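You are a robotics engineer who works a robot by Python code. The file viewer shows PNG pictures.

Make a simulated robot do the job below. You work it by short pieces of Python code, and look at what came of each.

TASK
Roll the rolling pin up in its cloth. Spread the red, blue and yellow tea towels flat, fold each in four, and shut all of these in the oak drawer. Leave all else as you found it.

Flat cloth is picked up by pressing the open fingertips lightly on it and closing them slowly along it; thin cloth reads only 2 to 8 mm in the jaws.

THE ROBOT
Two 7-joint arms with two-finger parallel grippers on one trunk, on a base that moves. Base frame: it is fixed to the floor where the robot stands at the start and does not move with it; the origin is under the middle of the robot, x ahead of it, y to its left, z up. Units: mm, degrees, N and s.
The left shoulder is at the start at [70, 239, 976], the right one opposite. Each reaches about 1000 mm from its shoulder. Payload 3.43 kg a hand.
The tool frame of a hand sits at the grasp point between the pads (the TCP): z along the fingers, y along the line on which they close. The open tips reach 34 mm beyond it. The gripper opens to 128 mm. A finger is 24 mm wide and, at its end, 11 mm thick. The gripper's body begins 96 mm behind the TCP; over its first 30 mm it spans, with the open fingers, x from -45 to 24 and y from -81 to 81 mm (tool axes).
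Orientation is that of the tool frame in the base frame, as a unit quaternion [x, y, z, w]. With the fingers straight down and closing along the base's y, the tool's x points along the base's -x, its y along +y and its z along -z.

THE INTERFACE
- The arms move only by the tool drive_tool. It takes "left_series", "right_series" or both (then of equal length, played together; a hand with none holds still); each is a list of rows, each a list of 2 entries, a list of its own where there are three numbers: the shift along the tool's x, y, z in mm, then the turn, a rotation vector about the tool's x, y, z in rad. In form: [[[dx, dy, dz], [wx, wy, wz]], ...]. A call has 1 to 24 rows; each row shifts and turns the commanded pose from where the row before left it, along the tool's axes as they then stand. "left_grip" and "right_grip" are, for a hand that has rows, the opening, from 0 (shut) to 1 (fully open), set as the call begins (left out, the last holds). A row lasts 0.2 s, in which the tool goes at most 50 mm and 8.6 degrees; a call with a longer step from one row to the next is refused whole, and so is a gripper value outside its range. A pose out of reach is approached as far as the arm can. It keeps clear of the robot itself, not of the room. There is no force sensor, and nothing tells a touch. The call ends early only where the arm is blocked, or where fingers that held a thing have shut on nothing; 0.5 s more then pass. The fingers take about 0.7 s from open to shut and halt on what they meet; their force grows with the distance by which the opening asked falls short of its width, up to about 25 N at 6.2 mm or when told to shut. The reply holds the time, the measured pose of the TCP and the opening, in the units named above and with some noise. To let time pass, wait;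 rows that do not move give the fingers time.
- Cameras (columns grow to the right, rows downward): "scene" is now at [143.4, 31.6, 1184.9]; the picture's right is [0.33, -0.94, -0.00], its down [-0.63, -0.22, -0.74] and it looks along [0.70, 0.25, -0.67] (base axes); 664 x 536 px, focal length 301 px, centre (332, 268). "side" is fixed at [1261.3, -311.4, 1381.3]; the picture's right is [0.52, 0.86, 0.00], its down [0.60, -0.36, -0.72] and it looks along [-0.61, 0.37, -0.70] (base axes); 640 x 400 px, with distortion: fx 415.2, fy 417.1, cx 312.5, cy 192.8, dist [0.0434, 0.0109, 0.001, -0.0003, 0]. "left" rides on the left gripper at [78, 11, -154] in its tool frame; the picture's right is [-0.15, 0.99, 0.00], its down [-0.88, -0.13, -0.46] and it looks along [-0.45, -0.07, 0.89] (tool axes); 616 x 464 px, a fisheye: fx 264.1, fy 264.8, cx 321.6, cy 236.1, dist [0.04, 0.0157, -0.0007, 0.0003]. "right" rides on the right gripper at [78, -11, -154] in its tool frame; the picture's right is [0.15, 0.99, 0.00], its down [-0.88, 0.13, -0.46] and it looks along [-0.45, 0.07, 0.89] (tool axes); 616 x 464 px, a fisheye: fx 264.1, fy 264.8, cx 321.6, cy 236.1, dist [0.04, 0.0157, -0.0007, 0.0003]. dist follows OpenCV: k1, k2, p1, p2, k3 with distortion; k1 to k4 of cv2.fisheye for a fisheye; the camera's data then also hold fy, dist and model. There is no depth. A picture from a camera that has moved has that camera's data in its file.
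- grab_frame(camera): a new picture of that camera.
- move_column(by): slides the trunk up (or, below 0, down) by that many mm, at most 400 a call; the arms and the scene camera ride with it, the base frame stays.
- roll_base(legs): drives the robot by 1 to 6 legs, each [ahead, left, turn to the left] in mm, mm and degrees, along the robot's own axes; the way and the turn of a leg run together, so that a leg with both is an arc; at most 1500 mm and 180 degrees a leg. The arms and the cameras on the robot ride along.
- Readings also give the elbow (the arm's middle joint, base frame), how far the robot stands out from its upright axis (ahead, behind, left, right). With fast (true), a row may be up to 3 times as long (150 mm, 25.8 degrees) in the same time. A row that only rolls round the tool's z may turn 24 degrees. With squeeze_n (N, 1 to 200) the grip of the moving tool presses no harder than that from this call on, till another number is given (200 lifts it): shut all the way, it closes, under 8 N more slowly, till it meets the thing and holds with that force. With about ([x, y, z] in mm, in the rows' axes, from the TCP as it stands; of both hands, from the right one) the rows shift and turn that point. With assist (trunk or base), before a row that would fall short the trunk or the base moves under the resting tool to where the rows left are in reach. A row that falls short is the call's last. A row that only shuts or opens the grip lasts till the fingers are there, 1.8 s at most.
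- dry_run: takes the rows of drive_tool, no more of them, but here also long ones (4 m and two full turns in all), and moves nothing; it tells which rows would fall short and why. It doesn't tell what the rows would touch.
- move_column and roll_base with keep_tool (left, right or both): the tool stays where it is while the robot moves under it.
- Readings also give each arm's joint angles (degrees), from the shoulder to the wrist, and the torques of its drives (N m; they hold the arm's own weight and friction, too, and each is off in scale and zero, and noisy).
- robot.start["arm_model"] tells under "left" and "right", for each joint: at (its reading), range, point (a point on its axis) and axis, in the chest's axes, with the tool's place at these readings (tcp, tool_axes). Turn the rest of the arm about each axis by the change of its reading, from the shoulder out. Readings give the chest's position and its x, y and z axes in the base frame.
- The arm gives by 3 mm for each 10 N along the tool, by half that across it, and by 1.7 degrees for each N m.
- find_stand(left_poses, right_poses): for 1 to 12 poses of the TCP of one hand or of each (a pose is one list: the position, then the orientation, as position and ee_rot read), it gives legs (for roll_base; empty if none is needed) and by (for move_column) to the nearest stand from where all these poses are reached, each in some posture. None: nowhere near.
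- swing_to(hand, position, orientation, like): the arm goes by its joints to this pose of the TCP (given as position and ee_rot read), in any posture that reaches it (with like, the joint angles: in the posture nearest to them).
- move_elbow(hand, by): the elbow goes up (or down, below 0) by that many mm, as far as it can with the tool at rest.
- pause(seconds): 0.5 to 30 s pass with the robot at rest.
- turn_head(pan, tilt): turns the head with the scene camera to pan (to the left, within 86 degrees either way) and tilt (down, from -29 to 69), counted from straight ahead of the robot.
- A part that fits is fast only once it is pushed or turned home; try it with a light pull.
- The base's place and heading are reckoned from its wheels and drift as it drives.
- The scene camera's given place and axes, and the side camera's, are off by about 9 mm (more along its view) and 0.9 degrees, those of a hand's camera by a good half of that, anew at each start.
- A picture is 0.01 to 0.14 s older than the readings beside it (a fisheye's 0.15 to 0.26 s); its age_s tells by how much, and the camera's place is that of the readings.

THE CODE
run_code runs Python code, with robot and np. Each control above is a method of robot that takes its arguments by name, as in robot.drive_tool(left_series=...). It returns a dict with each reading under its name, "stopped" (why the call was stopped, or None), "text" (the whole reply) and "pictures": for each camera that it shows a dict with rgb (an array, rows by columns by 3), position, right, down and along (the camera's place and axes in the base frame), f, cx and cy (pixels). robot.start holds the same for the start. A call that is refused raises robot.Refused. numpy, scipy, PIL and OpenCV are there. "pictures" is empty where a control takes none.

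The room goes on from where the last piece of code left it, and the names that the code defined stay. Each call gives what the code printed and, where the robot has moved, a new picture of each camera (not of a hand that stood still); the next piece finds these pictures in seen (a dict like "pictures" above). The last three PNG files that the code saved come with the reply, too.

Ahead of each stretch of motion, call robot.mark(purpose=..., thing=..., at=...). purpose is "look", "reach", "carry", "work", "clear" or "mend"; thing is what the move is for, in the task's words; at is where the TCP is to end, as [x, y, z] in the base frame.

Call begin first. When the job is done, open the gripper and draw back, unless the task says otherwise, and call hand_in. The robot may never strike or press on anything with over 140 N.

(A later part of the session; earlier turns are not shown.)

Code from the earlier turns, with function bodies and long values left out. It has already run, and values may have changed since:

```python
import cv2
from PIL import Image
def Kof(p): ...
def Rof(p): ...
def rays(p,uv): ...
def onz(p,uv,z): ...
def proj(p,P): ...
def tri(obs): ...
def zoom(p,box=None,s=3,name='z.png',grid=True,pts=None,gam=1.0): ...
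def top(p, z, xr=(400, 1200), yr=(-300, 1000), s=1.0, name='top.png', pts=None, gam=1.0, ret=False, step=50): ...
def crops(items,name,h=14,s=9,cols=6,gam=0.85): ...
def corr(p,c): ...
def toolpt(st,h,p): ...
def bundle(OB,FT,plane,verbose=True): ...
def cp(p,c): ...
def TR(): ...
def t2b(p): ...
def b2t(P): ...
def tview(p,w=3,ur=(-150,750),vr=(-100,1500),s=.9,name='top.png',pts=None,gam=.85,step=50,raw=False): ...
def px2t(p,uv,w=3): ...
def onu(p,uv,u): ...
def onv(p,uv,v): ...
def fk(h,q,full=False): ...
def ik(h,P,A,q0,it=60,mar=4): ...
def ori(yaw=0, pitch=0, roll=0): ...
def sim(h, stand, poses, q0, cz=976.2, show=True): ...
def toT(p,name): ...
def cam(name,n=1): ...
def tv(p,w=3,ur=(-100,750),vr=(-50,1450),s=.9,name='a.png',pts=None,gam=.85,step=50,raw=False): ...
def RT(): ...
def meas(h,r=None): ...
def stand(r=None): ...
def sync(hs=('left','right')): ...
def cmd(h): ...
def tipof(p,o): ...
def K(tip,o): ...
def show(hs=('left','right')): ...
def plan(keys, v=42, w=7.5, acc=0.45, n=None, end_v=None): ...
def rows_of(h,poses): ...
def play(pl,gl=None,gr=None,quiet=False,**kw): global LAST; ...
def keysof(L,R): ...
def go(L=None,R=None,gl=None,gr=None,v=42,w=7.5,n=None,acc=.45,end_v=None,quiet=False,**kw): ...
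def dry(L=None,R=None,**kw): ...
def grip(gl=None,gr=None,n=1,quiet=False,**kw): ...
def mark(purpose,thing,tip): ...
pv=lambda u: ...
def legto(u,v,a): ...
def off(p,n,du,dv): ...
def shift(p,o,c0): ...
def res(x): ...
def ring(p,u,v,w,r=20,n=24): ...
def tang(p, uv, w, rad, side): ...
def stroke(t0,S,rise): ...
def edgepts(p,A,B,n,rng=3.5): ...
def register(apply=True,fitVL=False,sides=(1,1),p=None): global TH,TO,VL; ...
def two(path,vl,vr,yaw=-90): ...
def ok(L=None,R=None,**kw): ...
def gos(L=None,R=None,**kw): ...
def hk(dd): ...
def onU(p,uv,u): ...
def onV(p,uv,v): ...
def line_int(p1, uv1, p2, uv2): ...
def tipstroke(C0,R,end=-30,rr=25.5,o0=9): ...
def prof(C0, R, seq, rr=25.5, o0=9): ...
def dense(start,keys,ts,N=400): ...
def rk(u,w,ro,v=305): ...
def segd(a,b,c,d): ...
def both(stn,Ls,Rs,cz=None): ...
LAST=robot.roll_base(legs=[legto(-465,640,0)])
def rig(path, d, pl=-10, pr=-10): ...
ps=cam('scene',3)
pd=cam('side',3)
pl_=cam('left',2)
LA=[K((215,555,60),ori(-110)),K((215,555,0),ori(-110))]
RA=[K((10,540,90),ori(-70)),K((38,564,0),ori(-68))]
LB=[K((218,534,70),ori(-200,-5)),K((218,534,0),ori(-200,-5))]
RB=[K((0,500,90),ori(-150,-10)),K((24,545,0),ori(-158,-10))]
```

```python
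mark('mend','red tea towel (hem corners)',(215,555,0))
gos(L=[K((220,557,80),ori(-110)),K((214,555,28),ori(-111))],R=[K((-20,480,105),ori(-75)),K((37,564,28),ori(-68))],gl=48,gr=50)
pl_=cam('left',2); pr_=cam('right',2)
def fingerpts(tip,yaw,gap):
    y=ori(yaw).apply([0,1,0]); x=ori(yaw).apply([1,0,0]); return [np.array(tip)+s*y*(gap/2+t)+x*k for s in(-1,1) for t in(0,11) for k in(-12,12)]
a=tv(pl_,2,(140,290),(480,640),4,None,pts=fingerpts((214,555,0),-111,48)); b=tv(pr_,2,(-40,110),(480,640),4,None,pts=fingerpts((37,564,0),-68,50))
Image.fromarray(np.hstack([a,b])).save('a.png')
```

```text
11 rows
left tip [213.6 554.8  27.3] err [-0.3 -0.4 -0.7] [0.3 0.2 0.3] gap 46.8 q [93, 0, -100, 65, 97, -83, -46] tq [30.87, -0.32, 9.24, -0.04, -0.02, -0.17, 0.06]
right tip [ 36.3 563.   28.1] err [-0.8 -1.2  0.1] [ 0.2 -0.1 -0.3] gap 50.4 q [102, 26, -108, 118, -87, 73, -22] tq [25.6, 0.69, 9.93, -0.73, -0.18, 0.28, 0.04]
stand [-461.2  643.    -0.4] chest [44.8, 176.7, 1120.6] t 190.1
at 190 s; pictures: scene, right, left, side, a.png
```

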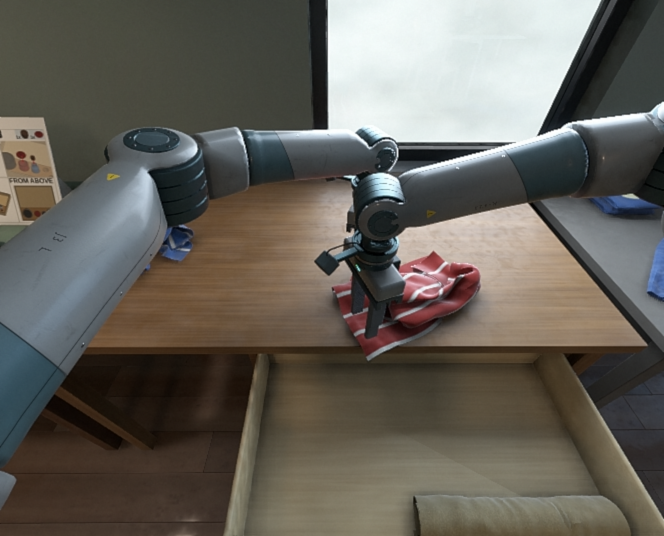

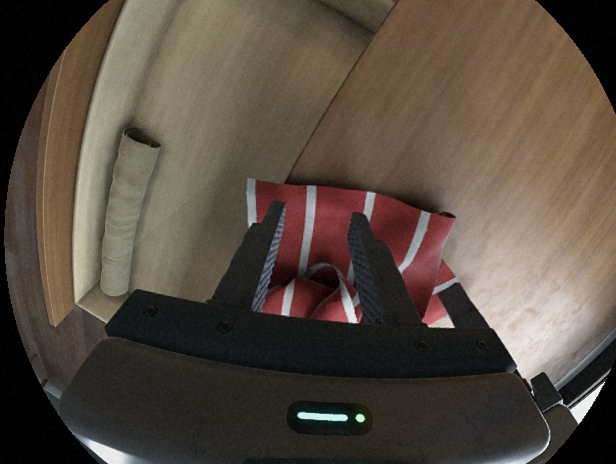

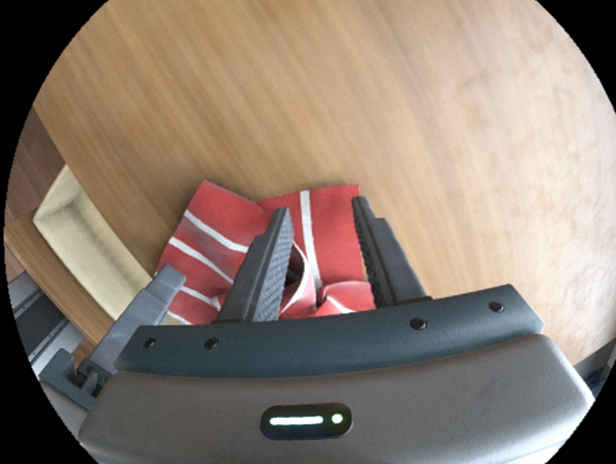

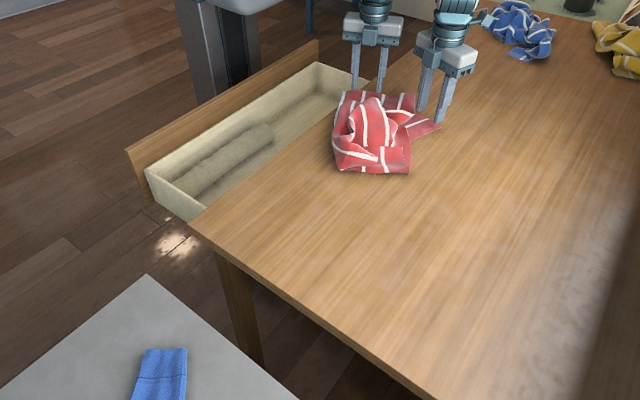

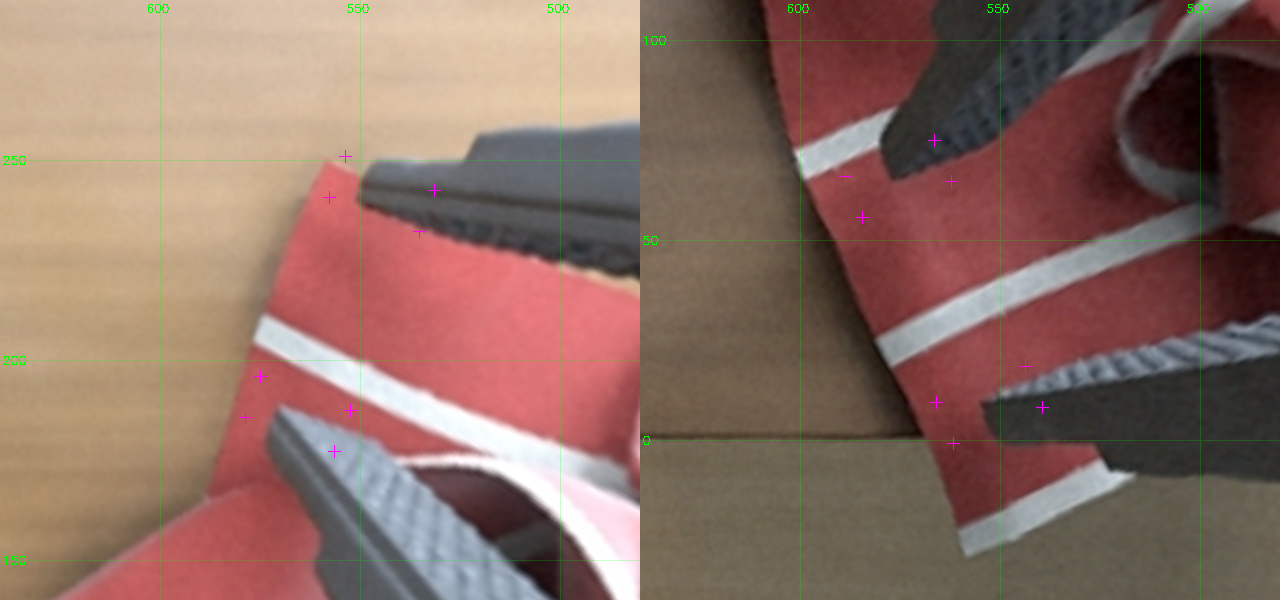

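```python
go(L=[K((212.5,555,0.5),ori(-111))],R=[K((38,564,0.3),ori(-68))],v=20)
grip(gl=0,gr=0,squeeze_n=24)
pl_=cam('left',2); pr_=cam('right',2)
Image.fromarray(np.hstack([cv2.resize(p['rgb'][130:350,180:460],None,fx=2.5,fy=2.5,interpolation=cv2.INTER_CUBIC) for p in(pl_,pr_)])).save('a.png')
```

```text
3 rows
left tip [212.4 554.6   3.7] err [ 0.  -0.6  3.2] [0.3 0.2 0.3] gap 46.8 q [91, 0, -100, 64, 95, -82, -46] tq [26.9, -2.17, 7.32, 0.81, 0.11, -0.13, 0.1]
right tip [ 37.7 563.4   3.3] err [-0.3 -0.8  3. ] [ 0.2 -0.1 -0.3] gap 50.4 q [100, 25, -110, 118, -90, 72, -22] tq [23.37, -0.41, 8.34, -0.71, -0.22, 0.31, -0.07]
stand [-461.1  642.9   -0.4] chest [43.9, 176.4, 1120.8] t 191.1
1 rows
left tip [211.4 554.5   3.3] err [-1.  -0.6  2.8] [ 0.2  0.2 -0.1] gap 2.8 q [91, 0, -100, 65, 95, -82, -46] tq [27.16, -0.55, 6.83, 0.78, -0.28, 0.08, 0.07]
right tip [ 37.8 563.5   3.3] err [-0.4 -0.6  3. ] [ 0.1 -0.2  0.1] gap 4.2 q [100, 25, -110, 118, -90, 72, -22] tq [23.55, 0.27, 8.13, -0.13, 0.12, 0.45, 0.02]
stand [-461.1  642.9   -0.4] chest [43.8, 176.6, 1120.6] t 196.3
at 196 s; pictures: scene, right, left, side, a.png
```

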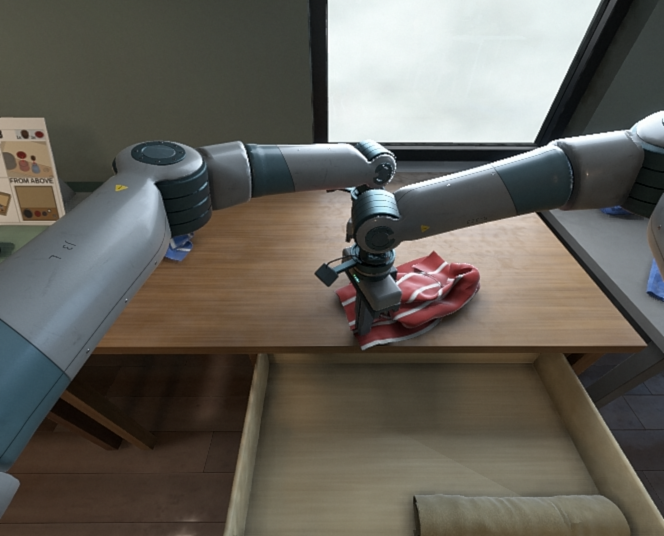

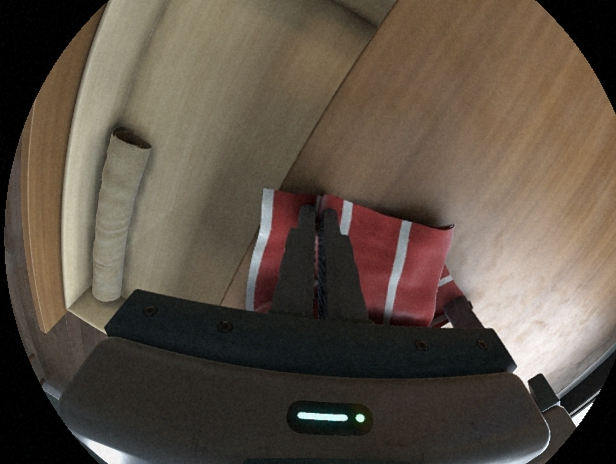

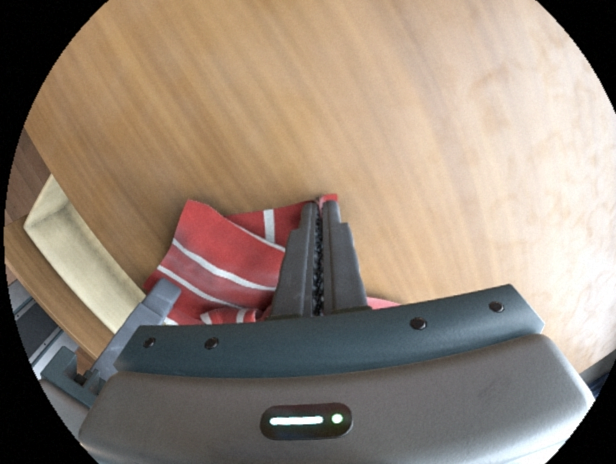

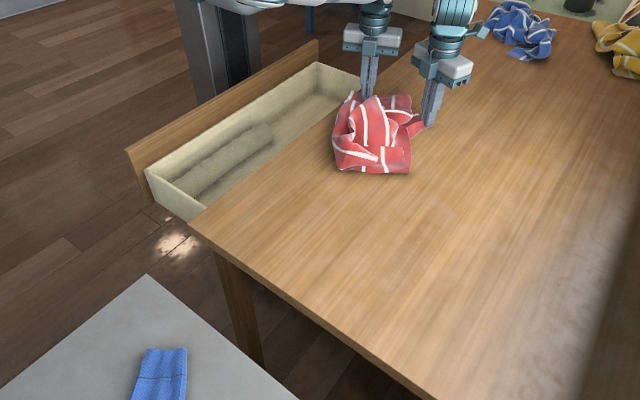

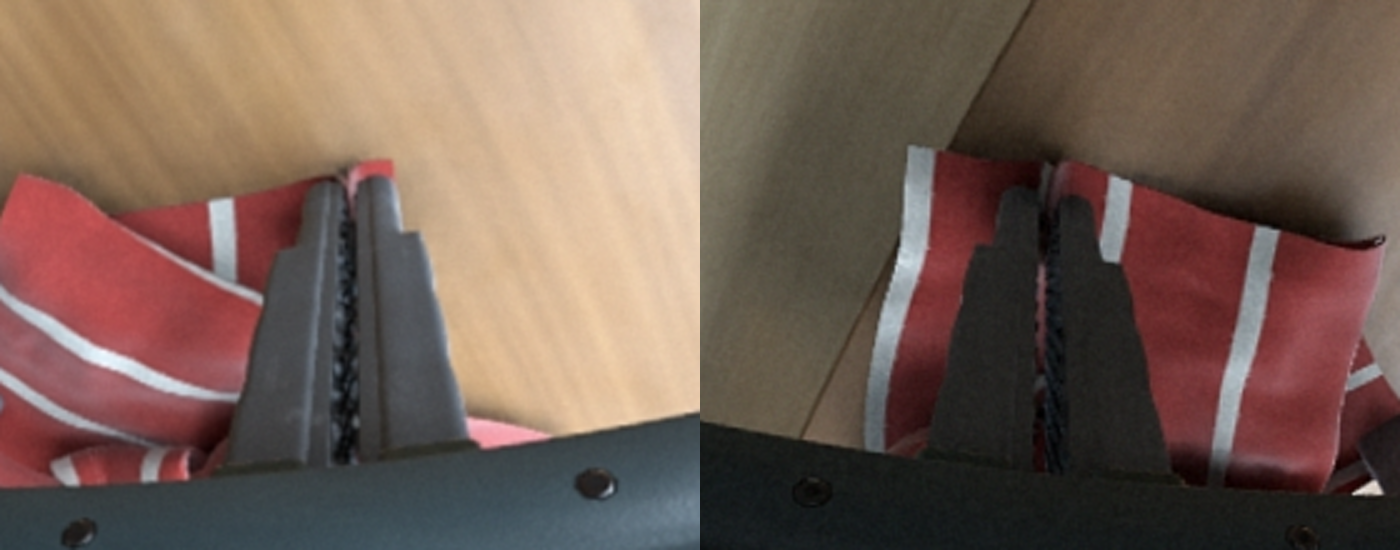

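```python
def pair(path,vc,d):
    # rows (u,w,pitch): hands side by side, closing along v
    return dict(L=[K((u,vc+d,w),ori(0,p)) for u,w,p in path],R=[K((u,vc-d,w),ori(0,p)) for u,w,p in path])
def swingpair(path):
    # rows (u,v,w,ang,sep,yawL,yawR,pitch)
    L=[];R=[]
    for u,v,w,a,s,yl,yr,p in path:
        e=np.array([np.cos(np.radians(a)),np.sin(np.radians(a)),0])*s/2; c=np.array([u,v,w],float)
        L.append(K(c+e,ori(yl,p))); R.append(K(c-e,ori(yr,p)))
    return dict(L=L,R=R)
P1=swingpair([(125,562,70,2,200,-100,-76,0),(165,575,190,35,235,-58,-50,5),(230,610,290,75,250,-15,-15,20),(280,640,330,90,254,0,0,30)])
print(ok(**P1)); both(stand(),P1['L'],P1['R'])
for cz in(1360,1420):
  for su in(-461,-415):
    print(cz,su)
    Q=pair([(330,620,40),(640,605,75),(500,460,60),(330,290,40),(150,120,15),(25,3,0)],643,127)
    M=two([(315,0,0)],643+178,643-178)
    both((su,643,0),P1['L']+Q['L']+M['L'],P1['R']+Q['R']+M['R'],cz)
```

```text
True
L [ 95.  -0. -97.  62.  98. -86. -38.] 0 R [ 104.   28. -105.  120.  -83.   77.  -14.] 0 dist 170
L [103.   9. -93.  63. 103. -90.  -4.] 0 R [114.  32. -99. 113. -74.  89. -51.] 0 dist 235
L [113.  24. -94.  83.  97. -84.  45.] 0 R [118.  30. -97.  97. -84.  91. -99.] 0 dist 250
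L [118.  27. -96.  88.  88. -83.  62.] 0 R [ 118.   27.  -96.   88.  -92.   83. -119.] 0 dist 254
1360 -461
L [  75.   -6. -103.   47.   87.  -72.  -45.] 0 R [  81.   24. -116.  110. -109.   66.  -12.] 0 dist 161
L [ 84.   9. -96.  64.  88. -76.  -2.] 0 R [  94.   30. -113.  115.  -99.   73.  -44.] 0 dist 235
L [ 90.  27. -94.  93.  74. -74.  54.] 0 R [ 103.   31. -111.  107. -104.   74.  -85.] 0 dist 250
L [ 93.  30. -94. 100.  63. -77.  73.] 0 R [ 103.   29. -108.  100. -111.   67. -103.] 0 dist 254
L [113.  25. -86.  83.  75. -85.  58.] 0 R [ 120.   25.  -98.   83.  -97.   77. -121.] 0 dist 254
L [  98.   -4. -118.    6.   97.  -24.   25.] 45 R [ 104.    1. -130.   25.  -99.   21. -125.] 36 dist 292
L [ 145.  -11. -143.   97.  -23.  -13. -146.] 453 R [ 111.   15. -128.   70. -125.   39.  -94.] 0 dist 26
L [ 142.  -14. -143.  117.  -22.  -16. -147.] 405 R [ 105.   23. -124.   96. -124.   53.  -88.] 0 dist 114
L [ 129.  -13. -143.  123.  -32.  -11. -136.] 360 R [  91.   27. -122.  106. -116.   58.  -90.] 0 dist 137
L [ 114.  -13. -143.  122.  -35.  -10. -133.] 357 R [  77.   27. -121.  106. -114.   59.  -91.] 0 dist 137
L [  68.    6.  -94.   24.  -93.   67. -168.] 3 R [ 68.   3. -97.  17. -89.  67. -75.] 0 dist 356
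1360 -415
L [  76.   -1. -105.   63.   84.  -71.  -33.] 0 R [  81.   24. -118.  118. -114.   67.   -4.] 0 dist 180
L [ 84.  13. -97.  77.  86. -76.   7.] 0 R [  95.   30. -115.  123. -102.   73.  -36.] 0 dist 235
L [ 90.  30. -94. 103.  72. -76.  61.] 0 R [ 105.   32. -113.  116. -105.   75.  -78.] 0 dist 250
L [ 93.  33. -94. 109.  62. -80.  80.] 0 R [ 105.   31. -110.  109. -113.   69.  -95.] 0 dist 254
L [114.  29. -85.  93.  76. -88.  64.] 0 R [ 123.   28.  -99.   93.  -96.   79. -114.] 0 dist 254
L [ 98.   9. -88.  40.  39. -39.  56.] 0 R [ 103.    8. -104.   40. -132.   35. -117.] 0 dist 254
L [ 92.  25. -89.  82.  38. -63.  70.] 0 R [ 103.   24. -107.   82. -137.   55.  -99.] 0 dist 254
L [ 84.  32. -92. 106.  44. -77.  80.] 0 R [  96.   30. -109.  106. -131.   67.  -90.] 0 dist 254
L [ 71.  34. -96. 114.  54. -80.  85.] 0 R [  83.   32. -112.  114. -122.   70.  -88.] 0 dist 254
L [  59.   33. -100.  113.   55.  -77.   86.] 0 R [  70.   31. -114.  113. -122.   67.  -87.] 0 dist 254
L [ 69.  16. -99.  49.  84. -66. -55.] 0 R [  67.   17.  -93.   49. -101.   69.  -55.] 0 dist 356
1420 -461
L [  69.  -10. -103.   36.   85.  -68.  -51.] 0 R [  76.   23. -118.  104. -113.   62.  -13.] 0 dist 151
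L [ 78.   8. -96.  60.  84. -73.  -4.] 0 R [  89.   29. -116.  112. -105.   70.  -43.] 0 dist 235
L [ 84.  27. -93.  92.  69. -72.  54.] 0 R [  98.   29. -115.  106. -110.   70.  -82.] 0 dist 250
L [ 85.  30. -93.  99.  57. -76.  74.] 0 R [  98.   28. -112.   99. -117.   63.  -99.] 0 dist 254
L [107.  27. -84.  89.  69. -85.  62.] 0 R [ 117.   27. -101.   89. -101.   73. -115.] 0 dist 254
L [  93.   -8. -103.    6.   80.  -20.   25.] 59 R [  93.   -7. -112.    6.  -91.   20. -155.] 56 dist 172
L [ 140.  -12. -143.   98.  -15.  -18. -153.] 459 R [ 166.  -19.  -83.    6.  -92.  111. -168.] 881 dist 287
L [ 136.  -14. -143.  116.  -15.  -21. -152.] 417 R [ 166.  -19.  -94.    6. -100.  111. -168.] 957 dist 299
L [ 122.  -14. -143.  120.  -26.  -15. -142.] 387 R [ 166.  -19.  -96.    6.  -99.  111. -168.] 1074 dist 372
L [ 108.  -13. -143.  117.  -33.  -11. -136.] 388 R [ 121.  -19.  -55.    6.  -58.  111. -168.] 884 dist 184
L [  63.    1.  -91.   12.  -93.   62. -168.] 19 R [ 63.  -0. -91.  16. -94.  62. -79.] 52 dist 311
1420 -415
L [  70.   -3. -105.   55.   82.  -68.  -37.] 0 R [  74.   23. -119.  111. -119.   65.   -6.] 0 dist 175
L [ 78.  12. -97.  74.  81. -73.   5.] 0 R [  89.   29. -117.  120. -109.   71.  -35.] 0 dist 235
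L [ 83.  29. -93. 101.  66. -75.  61.] 0 R [ 100.   31. -116.  115. -112.   71.  -75.] 0 dist 250
L [ 85.  32. -93. 108.  55. -80.  80.] 0 R [ 100.   30. -113.  108. -119.   66.  -92.] 0 dist 254
L [107.  30. -83.  99.  70. -88.  68.] 0 R [ 120.   30. -101.   99. -101.   75. -109.] 0 dist 254
L [ 93.  10. -86.  44.  31. -39.  62.] 0 R [  99.   10. -105.   44. -141.   34. -108.] 0 dist 254
L [ 85.  25. -87.  82.  31. -62.  71.] 0 R [  97.   24. -107.   82. -143.   55.  -95.] 0 dist 254
L [ 75.  32. -90. 104.  37. -76.  79.] 0 R [  90.   30. -110.  104. -138.   66.  -88.] 0 dist 254
L [ 63.  33. -94. 109.  47. -78.  82.] 0 R [  76.   30. -112.  109. -128.   67.  -88.] 0 dist 254
L [ 52.  32. -97. 105.  50. -74.  81.] 0 R [  63.   29. -114.  105. -126.   64.  -90.] 0 dist 254
L [ 63.  10. -96.  34.  84. -62. -63.] 0 R [  62.   10.  -90.   34. -102.   64.  -63.] 0 dist 356
at 196 s; pictures: scene, side
```

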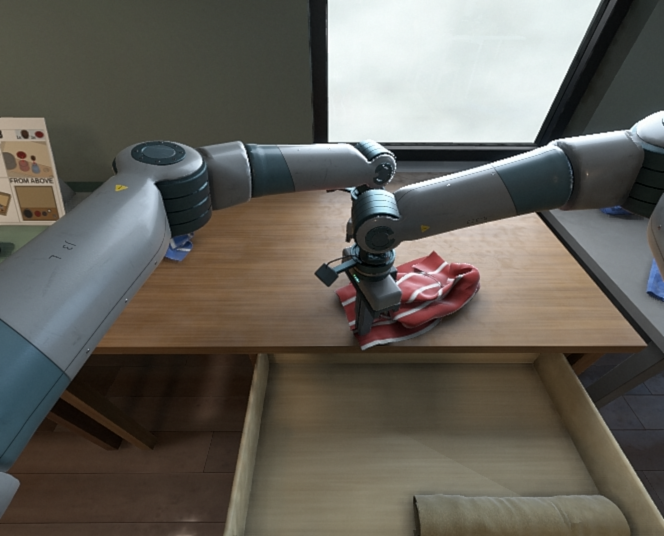

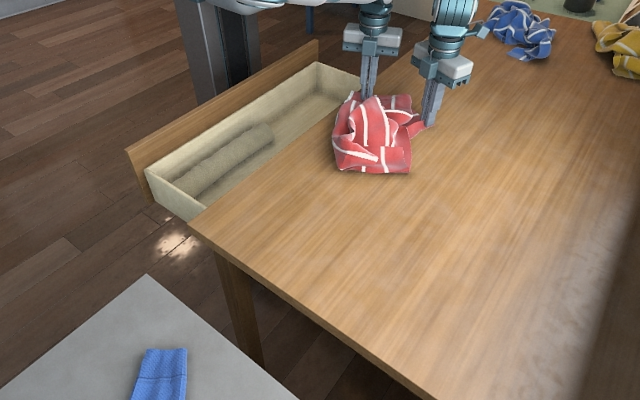

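```python
mark('mend','red tea towel (hang it out)',(300,770,640))
P1=swingpair([(125,562,70,2,200,-100,-76,0),(165,575,195,35,235,-58,-50,5),(235,612,320,75,248,-15,-15,20),(300,643,390,90,252,0,0,35)])
gos(**P1)
LAST=robot.move_column(by=250); sync(); show()
```

```text
18 rows
left tip [299.1 768.4 390.6] err [-1.  -0.6  0.5] [ 0.  -0.2  0.1] gap 2.8 q [125, 26, -100, 84, 91, -80, 59] tq [26.3, -3.55, 9.42, -3.12, -0.53, 0.35, 0.09]
right tip [299.2 515.1 390.6] err [-0.7 -1.9  0.6] [ 0.1  0.  -0.2] gap 2.5 q [121, 25, -93, 83, -94, 85, -122] tq [27.77, 0.03, 9.69, -3.45, -0.79, 0.02, 0.02]
stand [-461.1  642.9   -0.4] chest [44.2, 177.5, 1117.3] t 201.0
left tip [300. 767. 639.] err [0. 0. 0.] [0. 0. 0.] gap 2.8 q [125, 26, -100, 84, 91, -80, 59] tq [26.98, -3.41, 9.49, -3.26, -0.5, 0.23, 0.05]
right tip [300.1 514.4 639.4] err [0. 0. 0.] [0. 0. 0.] gap 2.5 q [121, 25, -94, 83, -93, 84, -122] tq [27.52, -0.52, 10.23, -2.94, -0.69, 0.05, 0.0]
stand [-461.1  642.9   -0.4] chest [45.7, 178.1, 1367.1] t 204.7
at 205 s; pictures: scene, right, left, side
```

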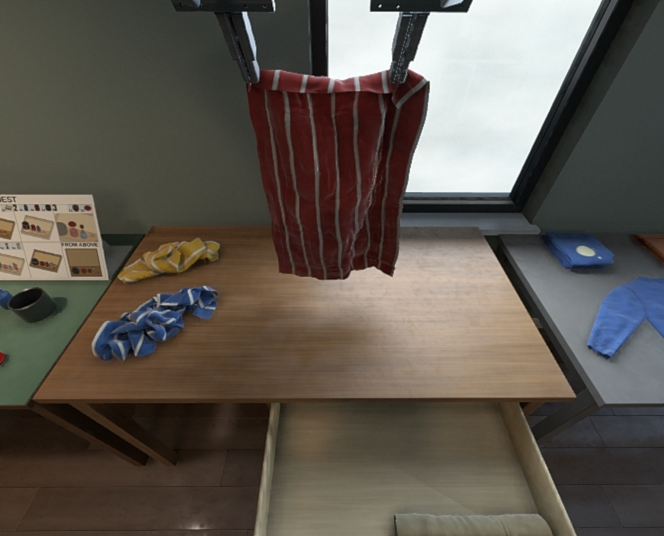

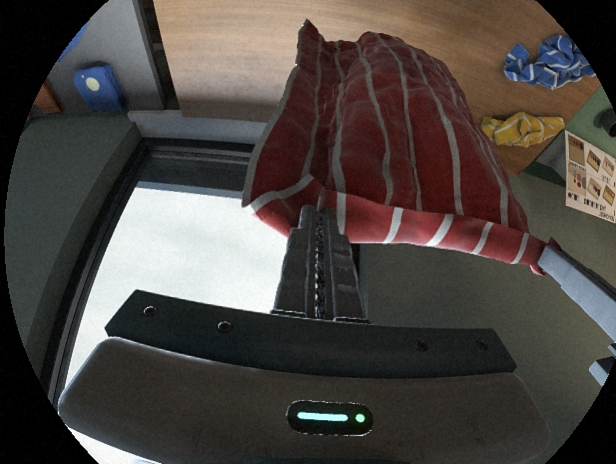

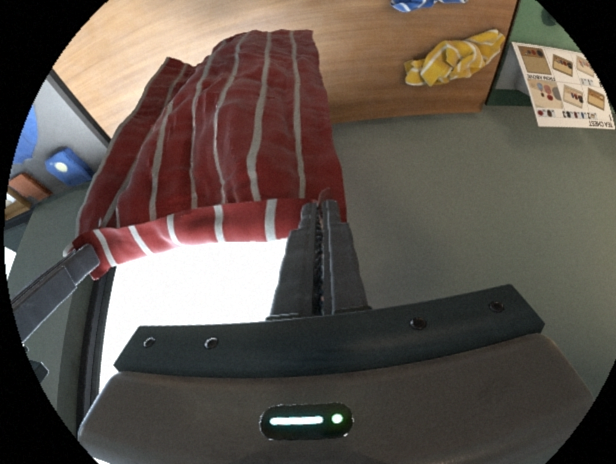

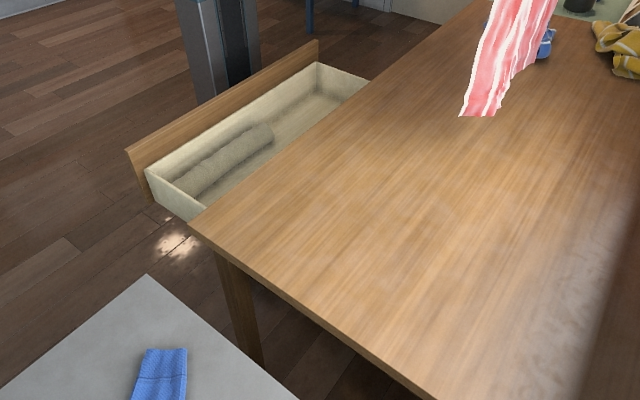

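```python
ps=cam('scene',3); pd=cam('side',3)
zoom(ps,(220,40,460,300),4,'a.png',gam=.7); zoom(pd,(420,0,600,140),6,'b.png')
print(tri([(ps,(394,276)),(pd,(459,116))]))
for uv in[(394,276),(347,279),(280,273),(260,72),(388,72),(328,79),(428,80)]: print(uv,onU(ps,uv,325))
```

```text
(array([309.6, 439.5, 124.3]), array([1., 1.]))
(394, 276) [[325.  434.  106.9]]
(347, 279) [[325.  577.2  93.6]]
(280, 273) [[325.  780.4 120.1]]
(260, 72) [[325.  755.7 639.1]]
(388, 72) [[325.  524.8 639.9]]
(328, 79) [[325.  633.2 628.6]]
(428, 80) [[325.  449.6 627.6]]
at 206 s; pictures: a.png, b.png
```

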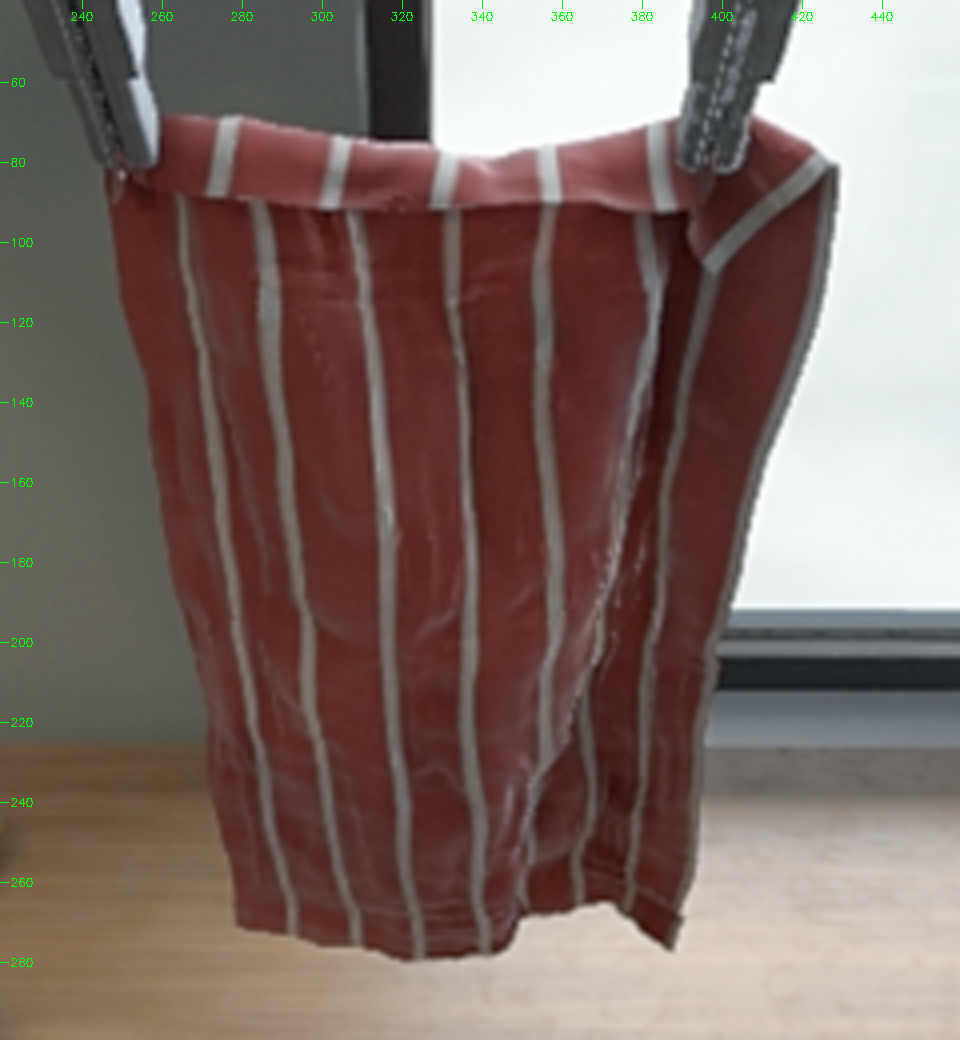

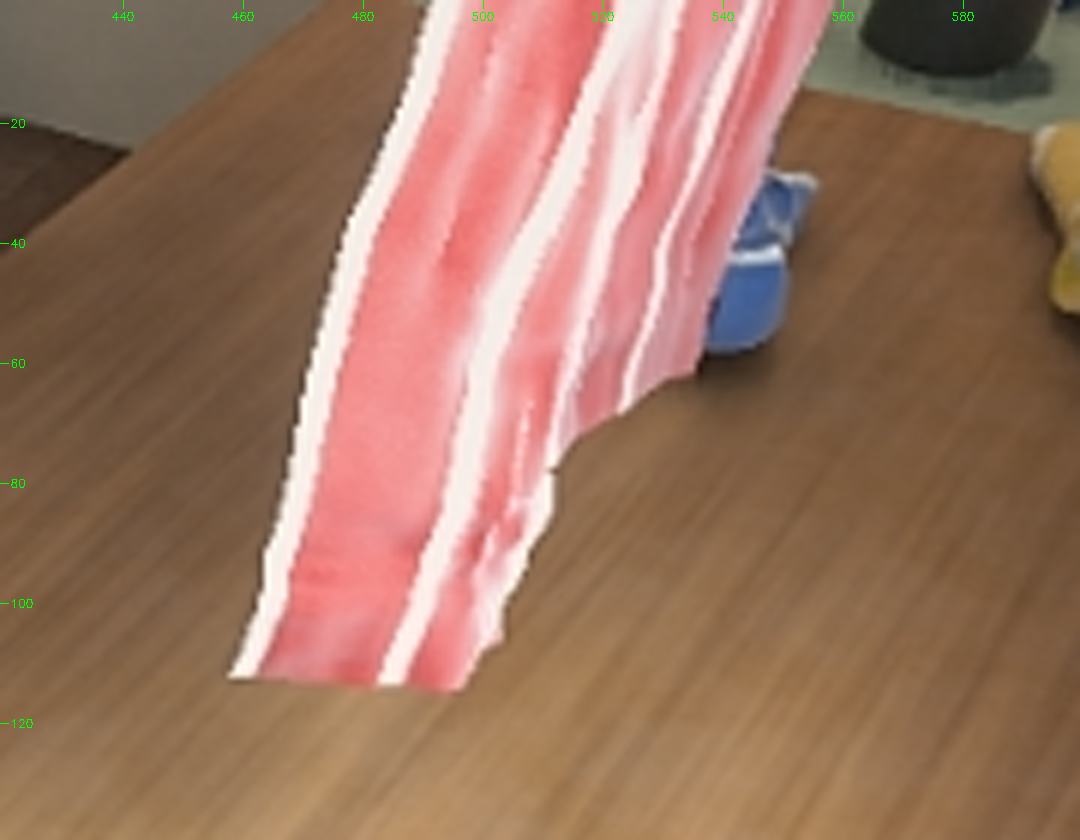

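```python
pl_=cam('left',4); pr_=cam('right',4); ps=cam('scene',6)
zoom(pl_,(130,10,340,110),6,'a.png',gam=.7); zoom(pr_,(280,5,440,90),8,'b.png',gam=.6); zoom(ps,(265,235,410,290),9,'c.png',gam=.55)
```

```text
at 206 s; pictures: a.png, b.png, c.png
```

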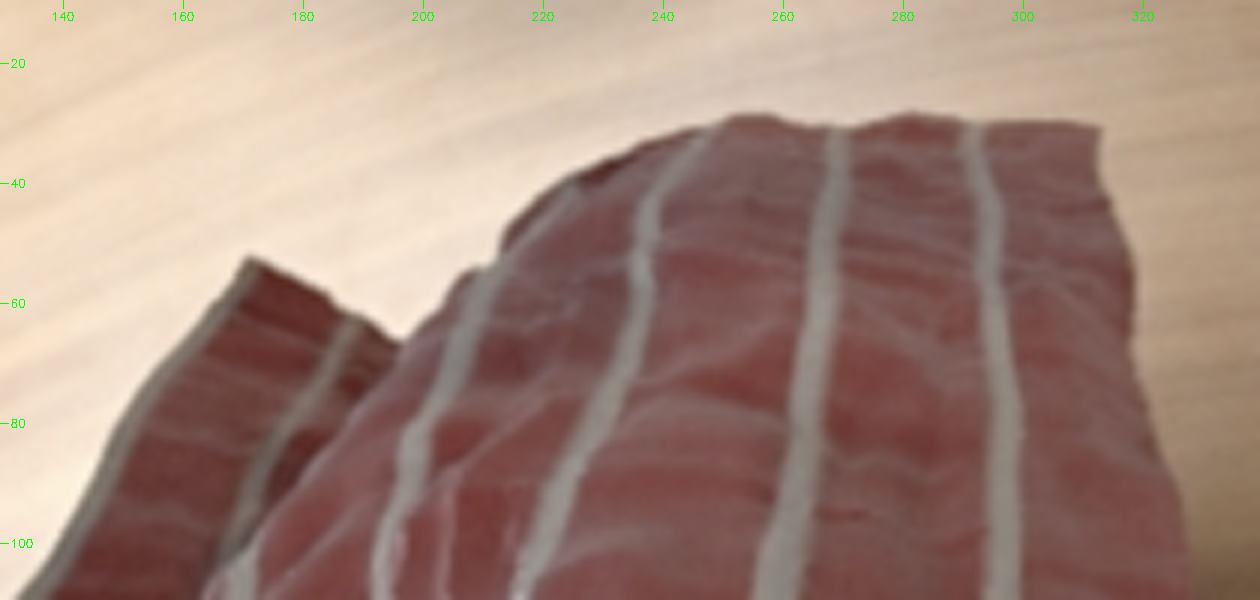

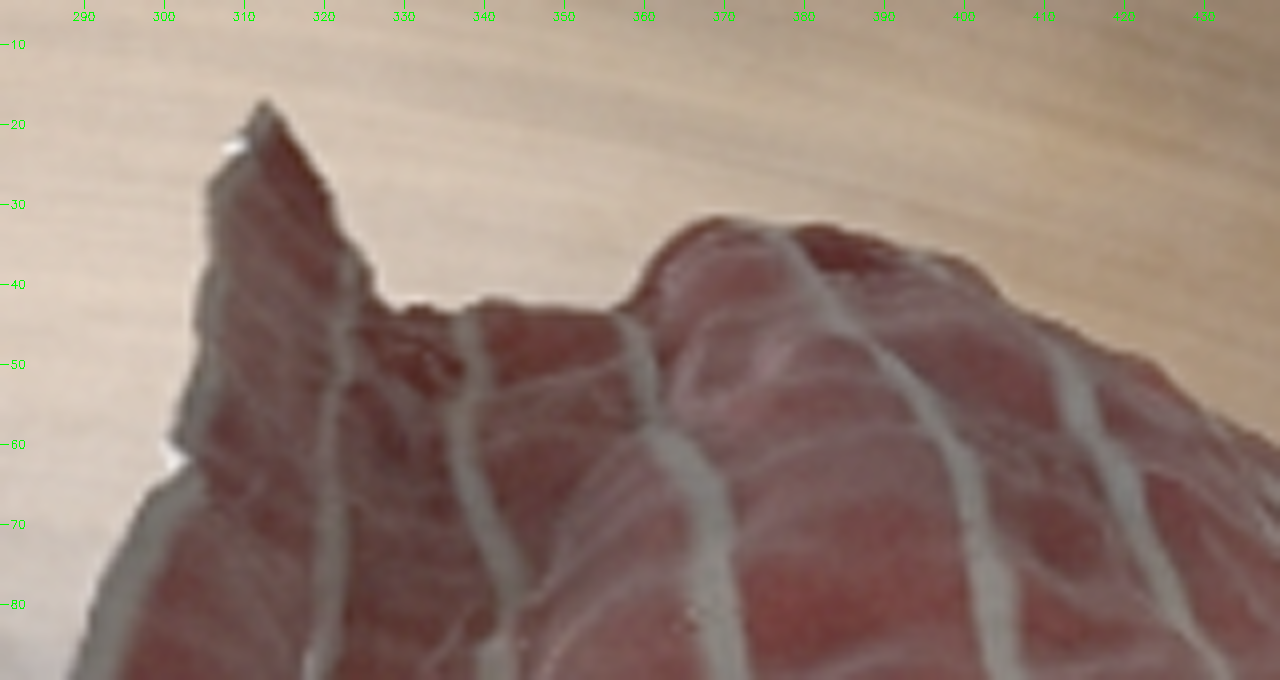

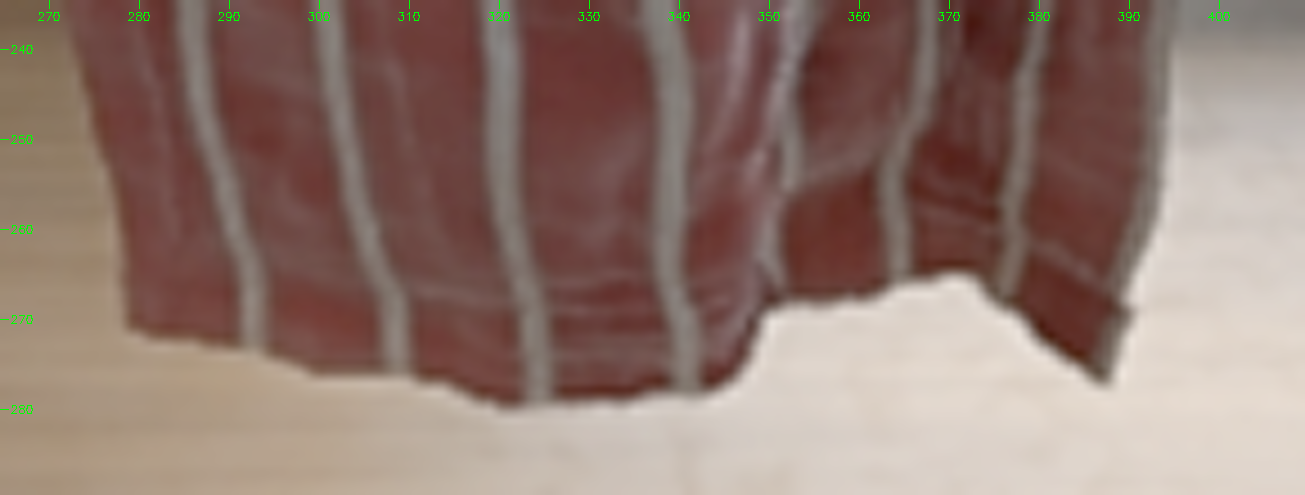

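```python
mark('mend','red tea towel (spread flat)',(25,770,3))
LAST=robot.roll_base(legs=[legto(-415,643,0)]); sync(); register(sides=(1,1)); show()
Q=pair([(500,615,58),(640,570,72),(655,540,72)],643,127)
Q2=pair([(590,485,66),(470,385,52),(330,262,36),(170,120,16),(60,28,3),(30,10,0)],643,127)
print(ok(**Q)); both(stand(),Q['L']+Q2['L'],Q['R']+Q2['R'])
```

```text
reg du,dv,dth,dVL [0.05, -0.82, -0.02, 0.0] n 41 25 25 inl 41 25 13
left tip [340.3 771.4 642.6] err [0. 0. 0.] [0. 0. 0.] gap 2.8 q [126, 26, -100, 85, 91, -80, 59] tq [25.73, -3.74, 8.51, -3.6, -0.69, 0.42, 0.09]
right tip [342.  518.6 642.3] err [0. 0. 0.] [0. 0. 0.] gap 2.5 q [121, 25, -94, 84, -93, 84, -122] tq [25.97, -1.68, 9.2, -3.96, -0.89, -0.17, -0.1]
stand [-418.3  641.1    0.1] chest [85.5, 193.5, 1367.2] t 208.3
True
L [ 113.   21. -103.   73.   63.  -59.   63.] 0 R [ 112.   21.  -99.   73. -119.   61. -118.] 0 dist 254
L [  99.    8. -101.   38.   49.  -35.   59.] 0 R [ 100.    8. -102.   38. -131.   35. -120.] 0 dist 254
L [ 95.   4. -97.  29.  49. -31.  54.] 0 R [  97.    4. -103.   30. -127.   30. -124.] 0 dist 254
L [  97.   16. -102.   58.   41.  -44.   71.] 0 R [ 101.   14. -112.   58. -135.   41. -103.] 0 dist 254
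L [  95.   25. -101.   84.   45.  -60.   76.] 0 R [ 101.   23. -112.   84. -132.   54.  -98.] 0 dist 254
L [  88.   31. -101.  102.   49.  -70.   82.] 0 R [  95.   28. -112.  102. -128.   63.  -92.] 0 dist 254
L [  77.   32. -104.  110.   55.  -73.   86.] 0 R [  84.   30. -114.  110. -122.   66.  -89.] 0 dist 254
L [  67.   32. -105.  111.   57.  -73.   87.] 0 R [  73.   30. -115.  111. -121.   66.  -88.] 0 dist 254
L [  63.   33. -104.  112.   57.  -74.   87.] 0 R [  69.   31. -113.  112. -121.   68.  -89.] 0 dist 254
at 208 s; pictures: scene, right, left, side
```

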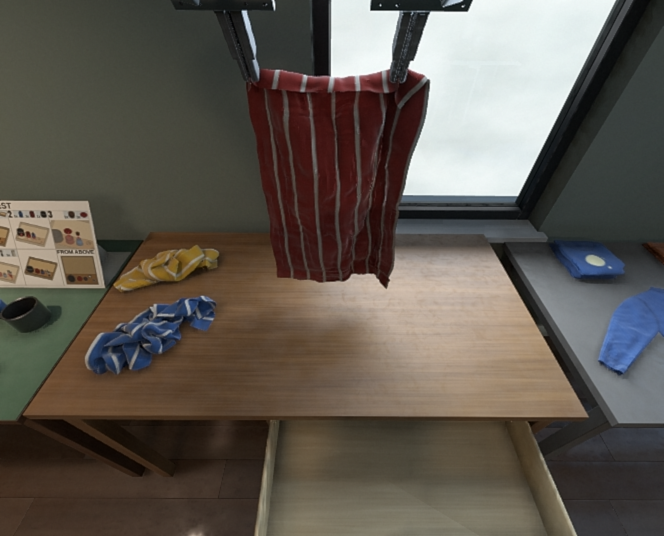

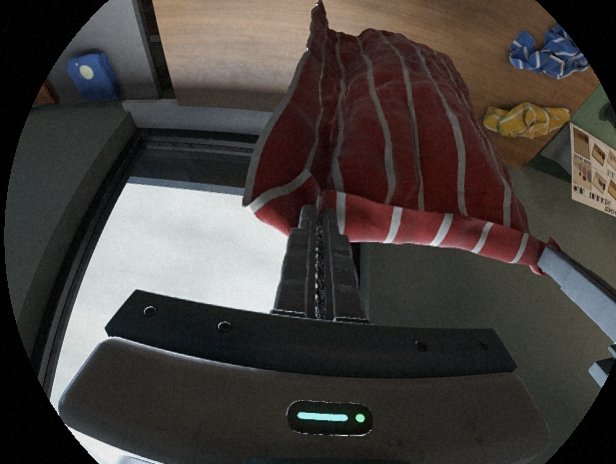

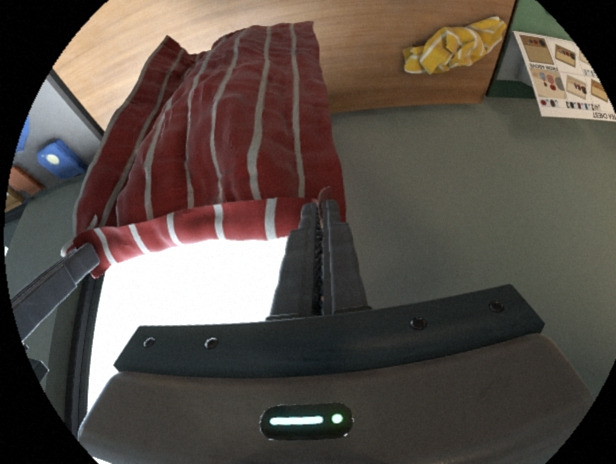

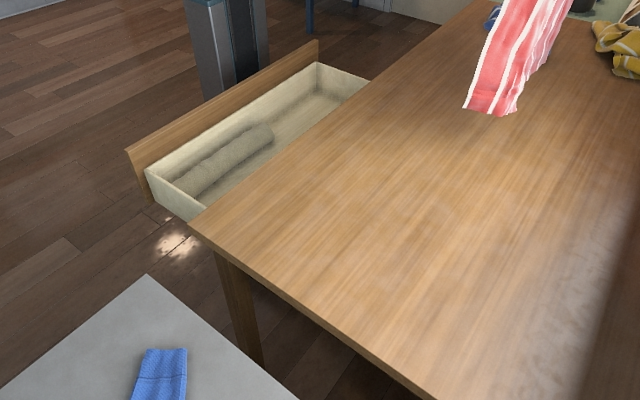

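```python
Q=pair([(500,615,58),(648,550,72)],643,127)
gos(**Q,v=34,acc=.25)
ps=cam('scene',2); pd=cam('side',2)
zoom(ps,(240,60,440,270),4,'a.png',gam=.7)
```

```text
13 rows
left tip [651.  769.2 547.6] err [ 3.  -0.7 -2.4] [ 0.1  0.  -0.2] gap 2.8 q [100, 8, -107, 38, 50, -33, 64] tq [35.58, 0.09, 6.4, -1.9, -0.61, 0.38, 0.16]
right tip [651.2 516.4 547.9] err [ 3.2  0.3 -2.2] [-0.1 -0.1  0.3] gap 2.5 q [98, 8, -101, 38, -134, 34, -119] tq [36.21, 1.43, 6.76, -1.65, -0.88, -0.19, 0.01]
stand [-418.5  641.2    0.1] chest [88.8, 194.8, 1367.4] t 215.8
at 216 s; pictures: scene, right, left, side, a.png
```

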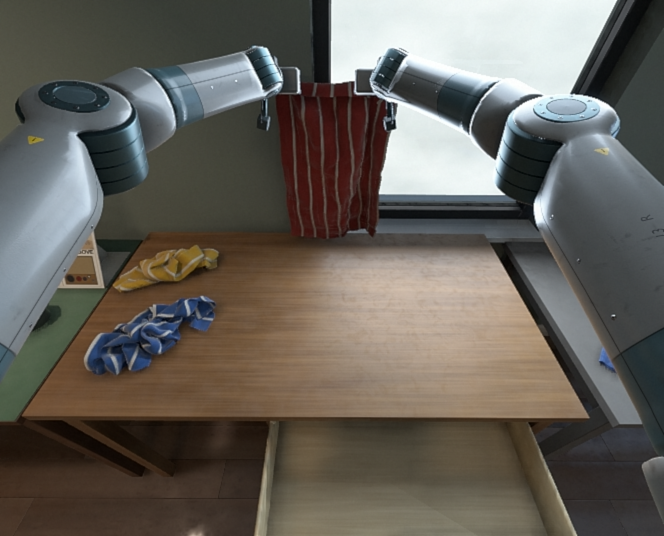

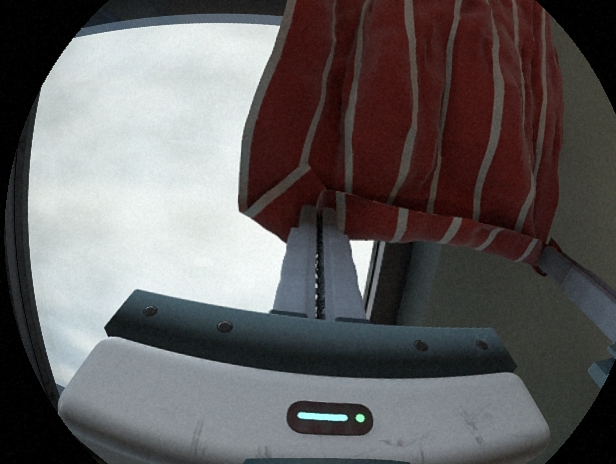

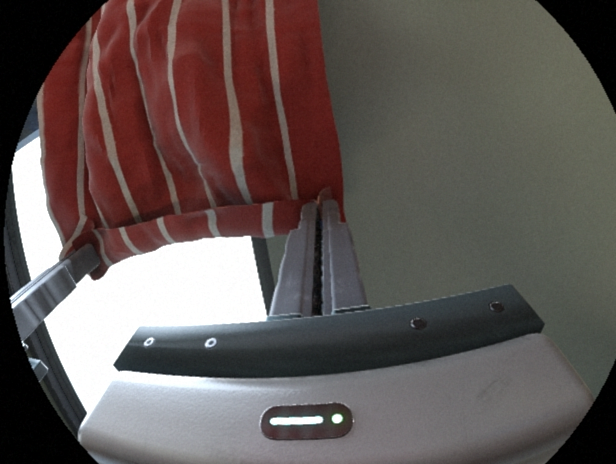

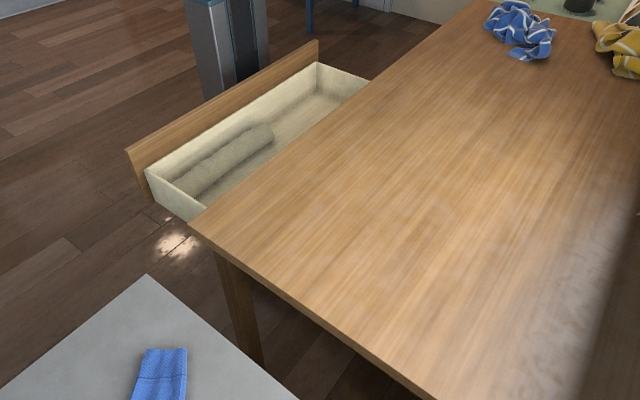

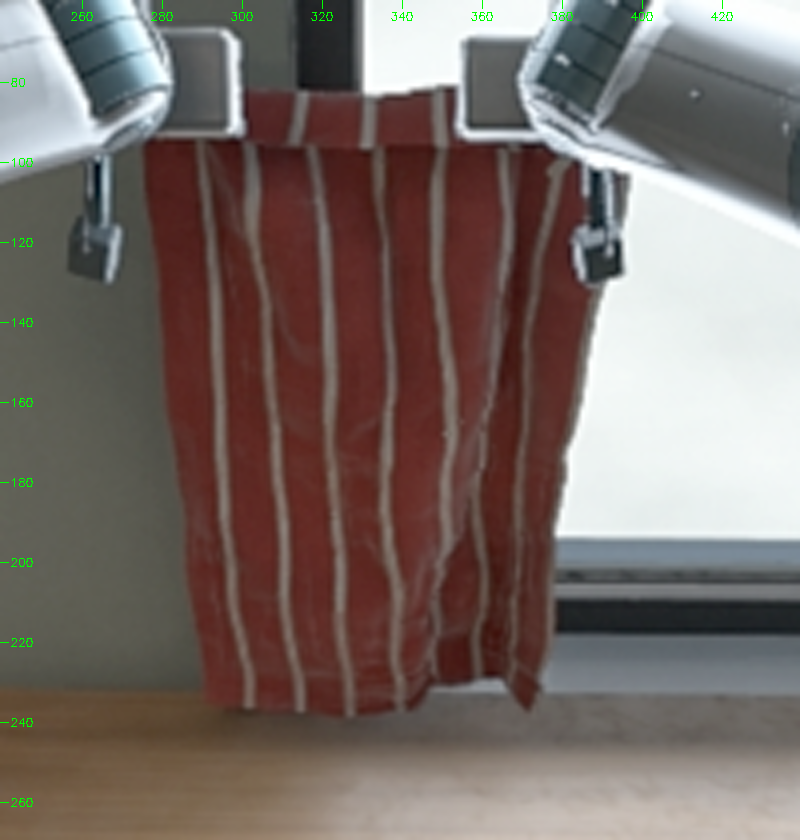

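```python
Q2=pair([(632,515,70),(575,465,63),(465,375,50),(325,258,33),(170,128,10),(70,50,-8),(30,28,-12)],643,127.5)
gos(**Q2,v=40,acc=.4)
ps=cam('scene',2); tv(ps,3,(-60,720),(350,950),1.3,'a.png')
```

```text
21 rows
left tip [ 31.  770.4  27.1] err [ 1.1 -0.1 -0.9] [-0.   0.2 -0.1] gap 2.8 q [78, 28, -119, 105, 81, -62, 79] tq [25.24, 0.1, 8.88, 3.46, 0.3, -0.17, 0.06]
right tip [ 32.5 514.2  26.8] err [ 2.5 -1.3 -1.2] [-0.1 -0.1 -0.1] gap 2.5 q [73, 29, -112, 105, -101, 67, -101] tq [24.75, 1.36, 9.08, 2.01, 0.03, 0.39, -0.01]
stand [-418.5  641.2    0.1] chest [86.8, 194.1, 1367.0] t 224.4
at 224 s; pictures: scene, right, left, side, a.png
```

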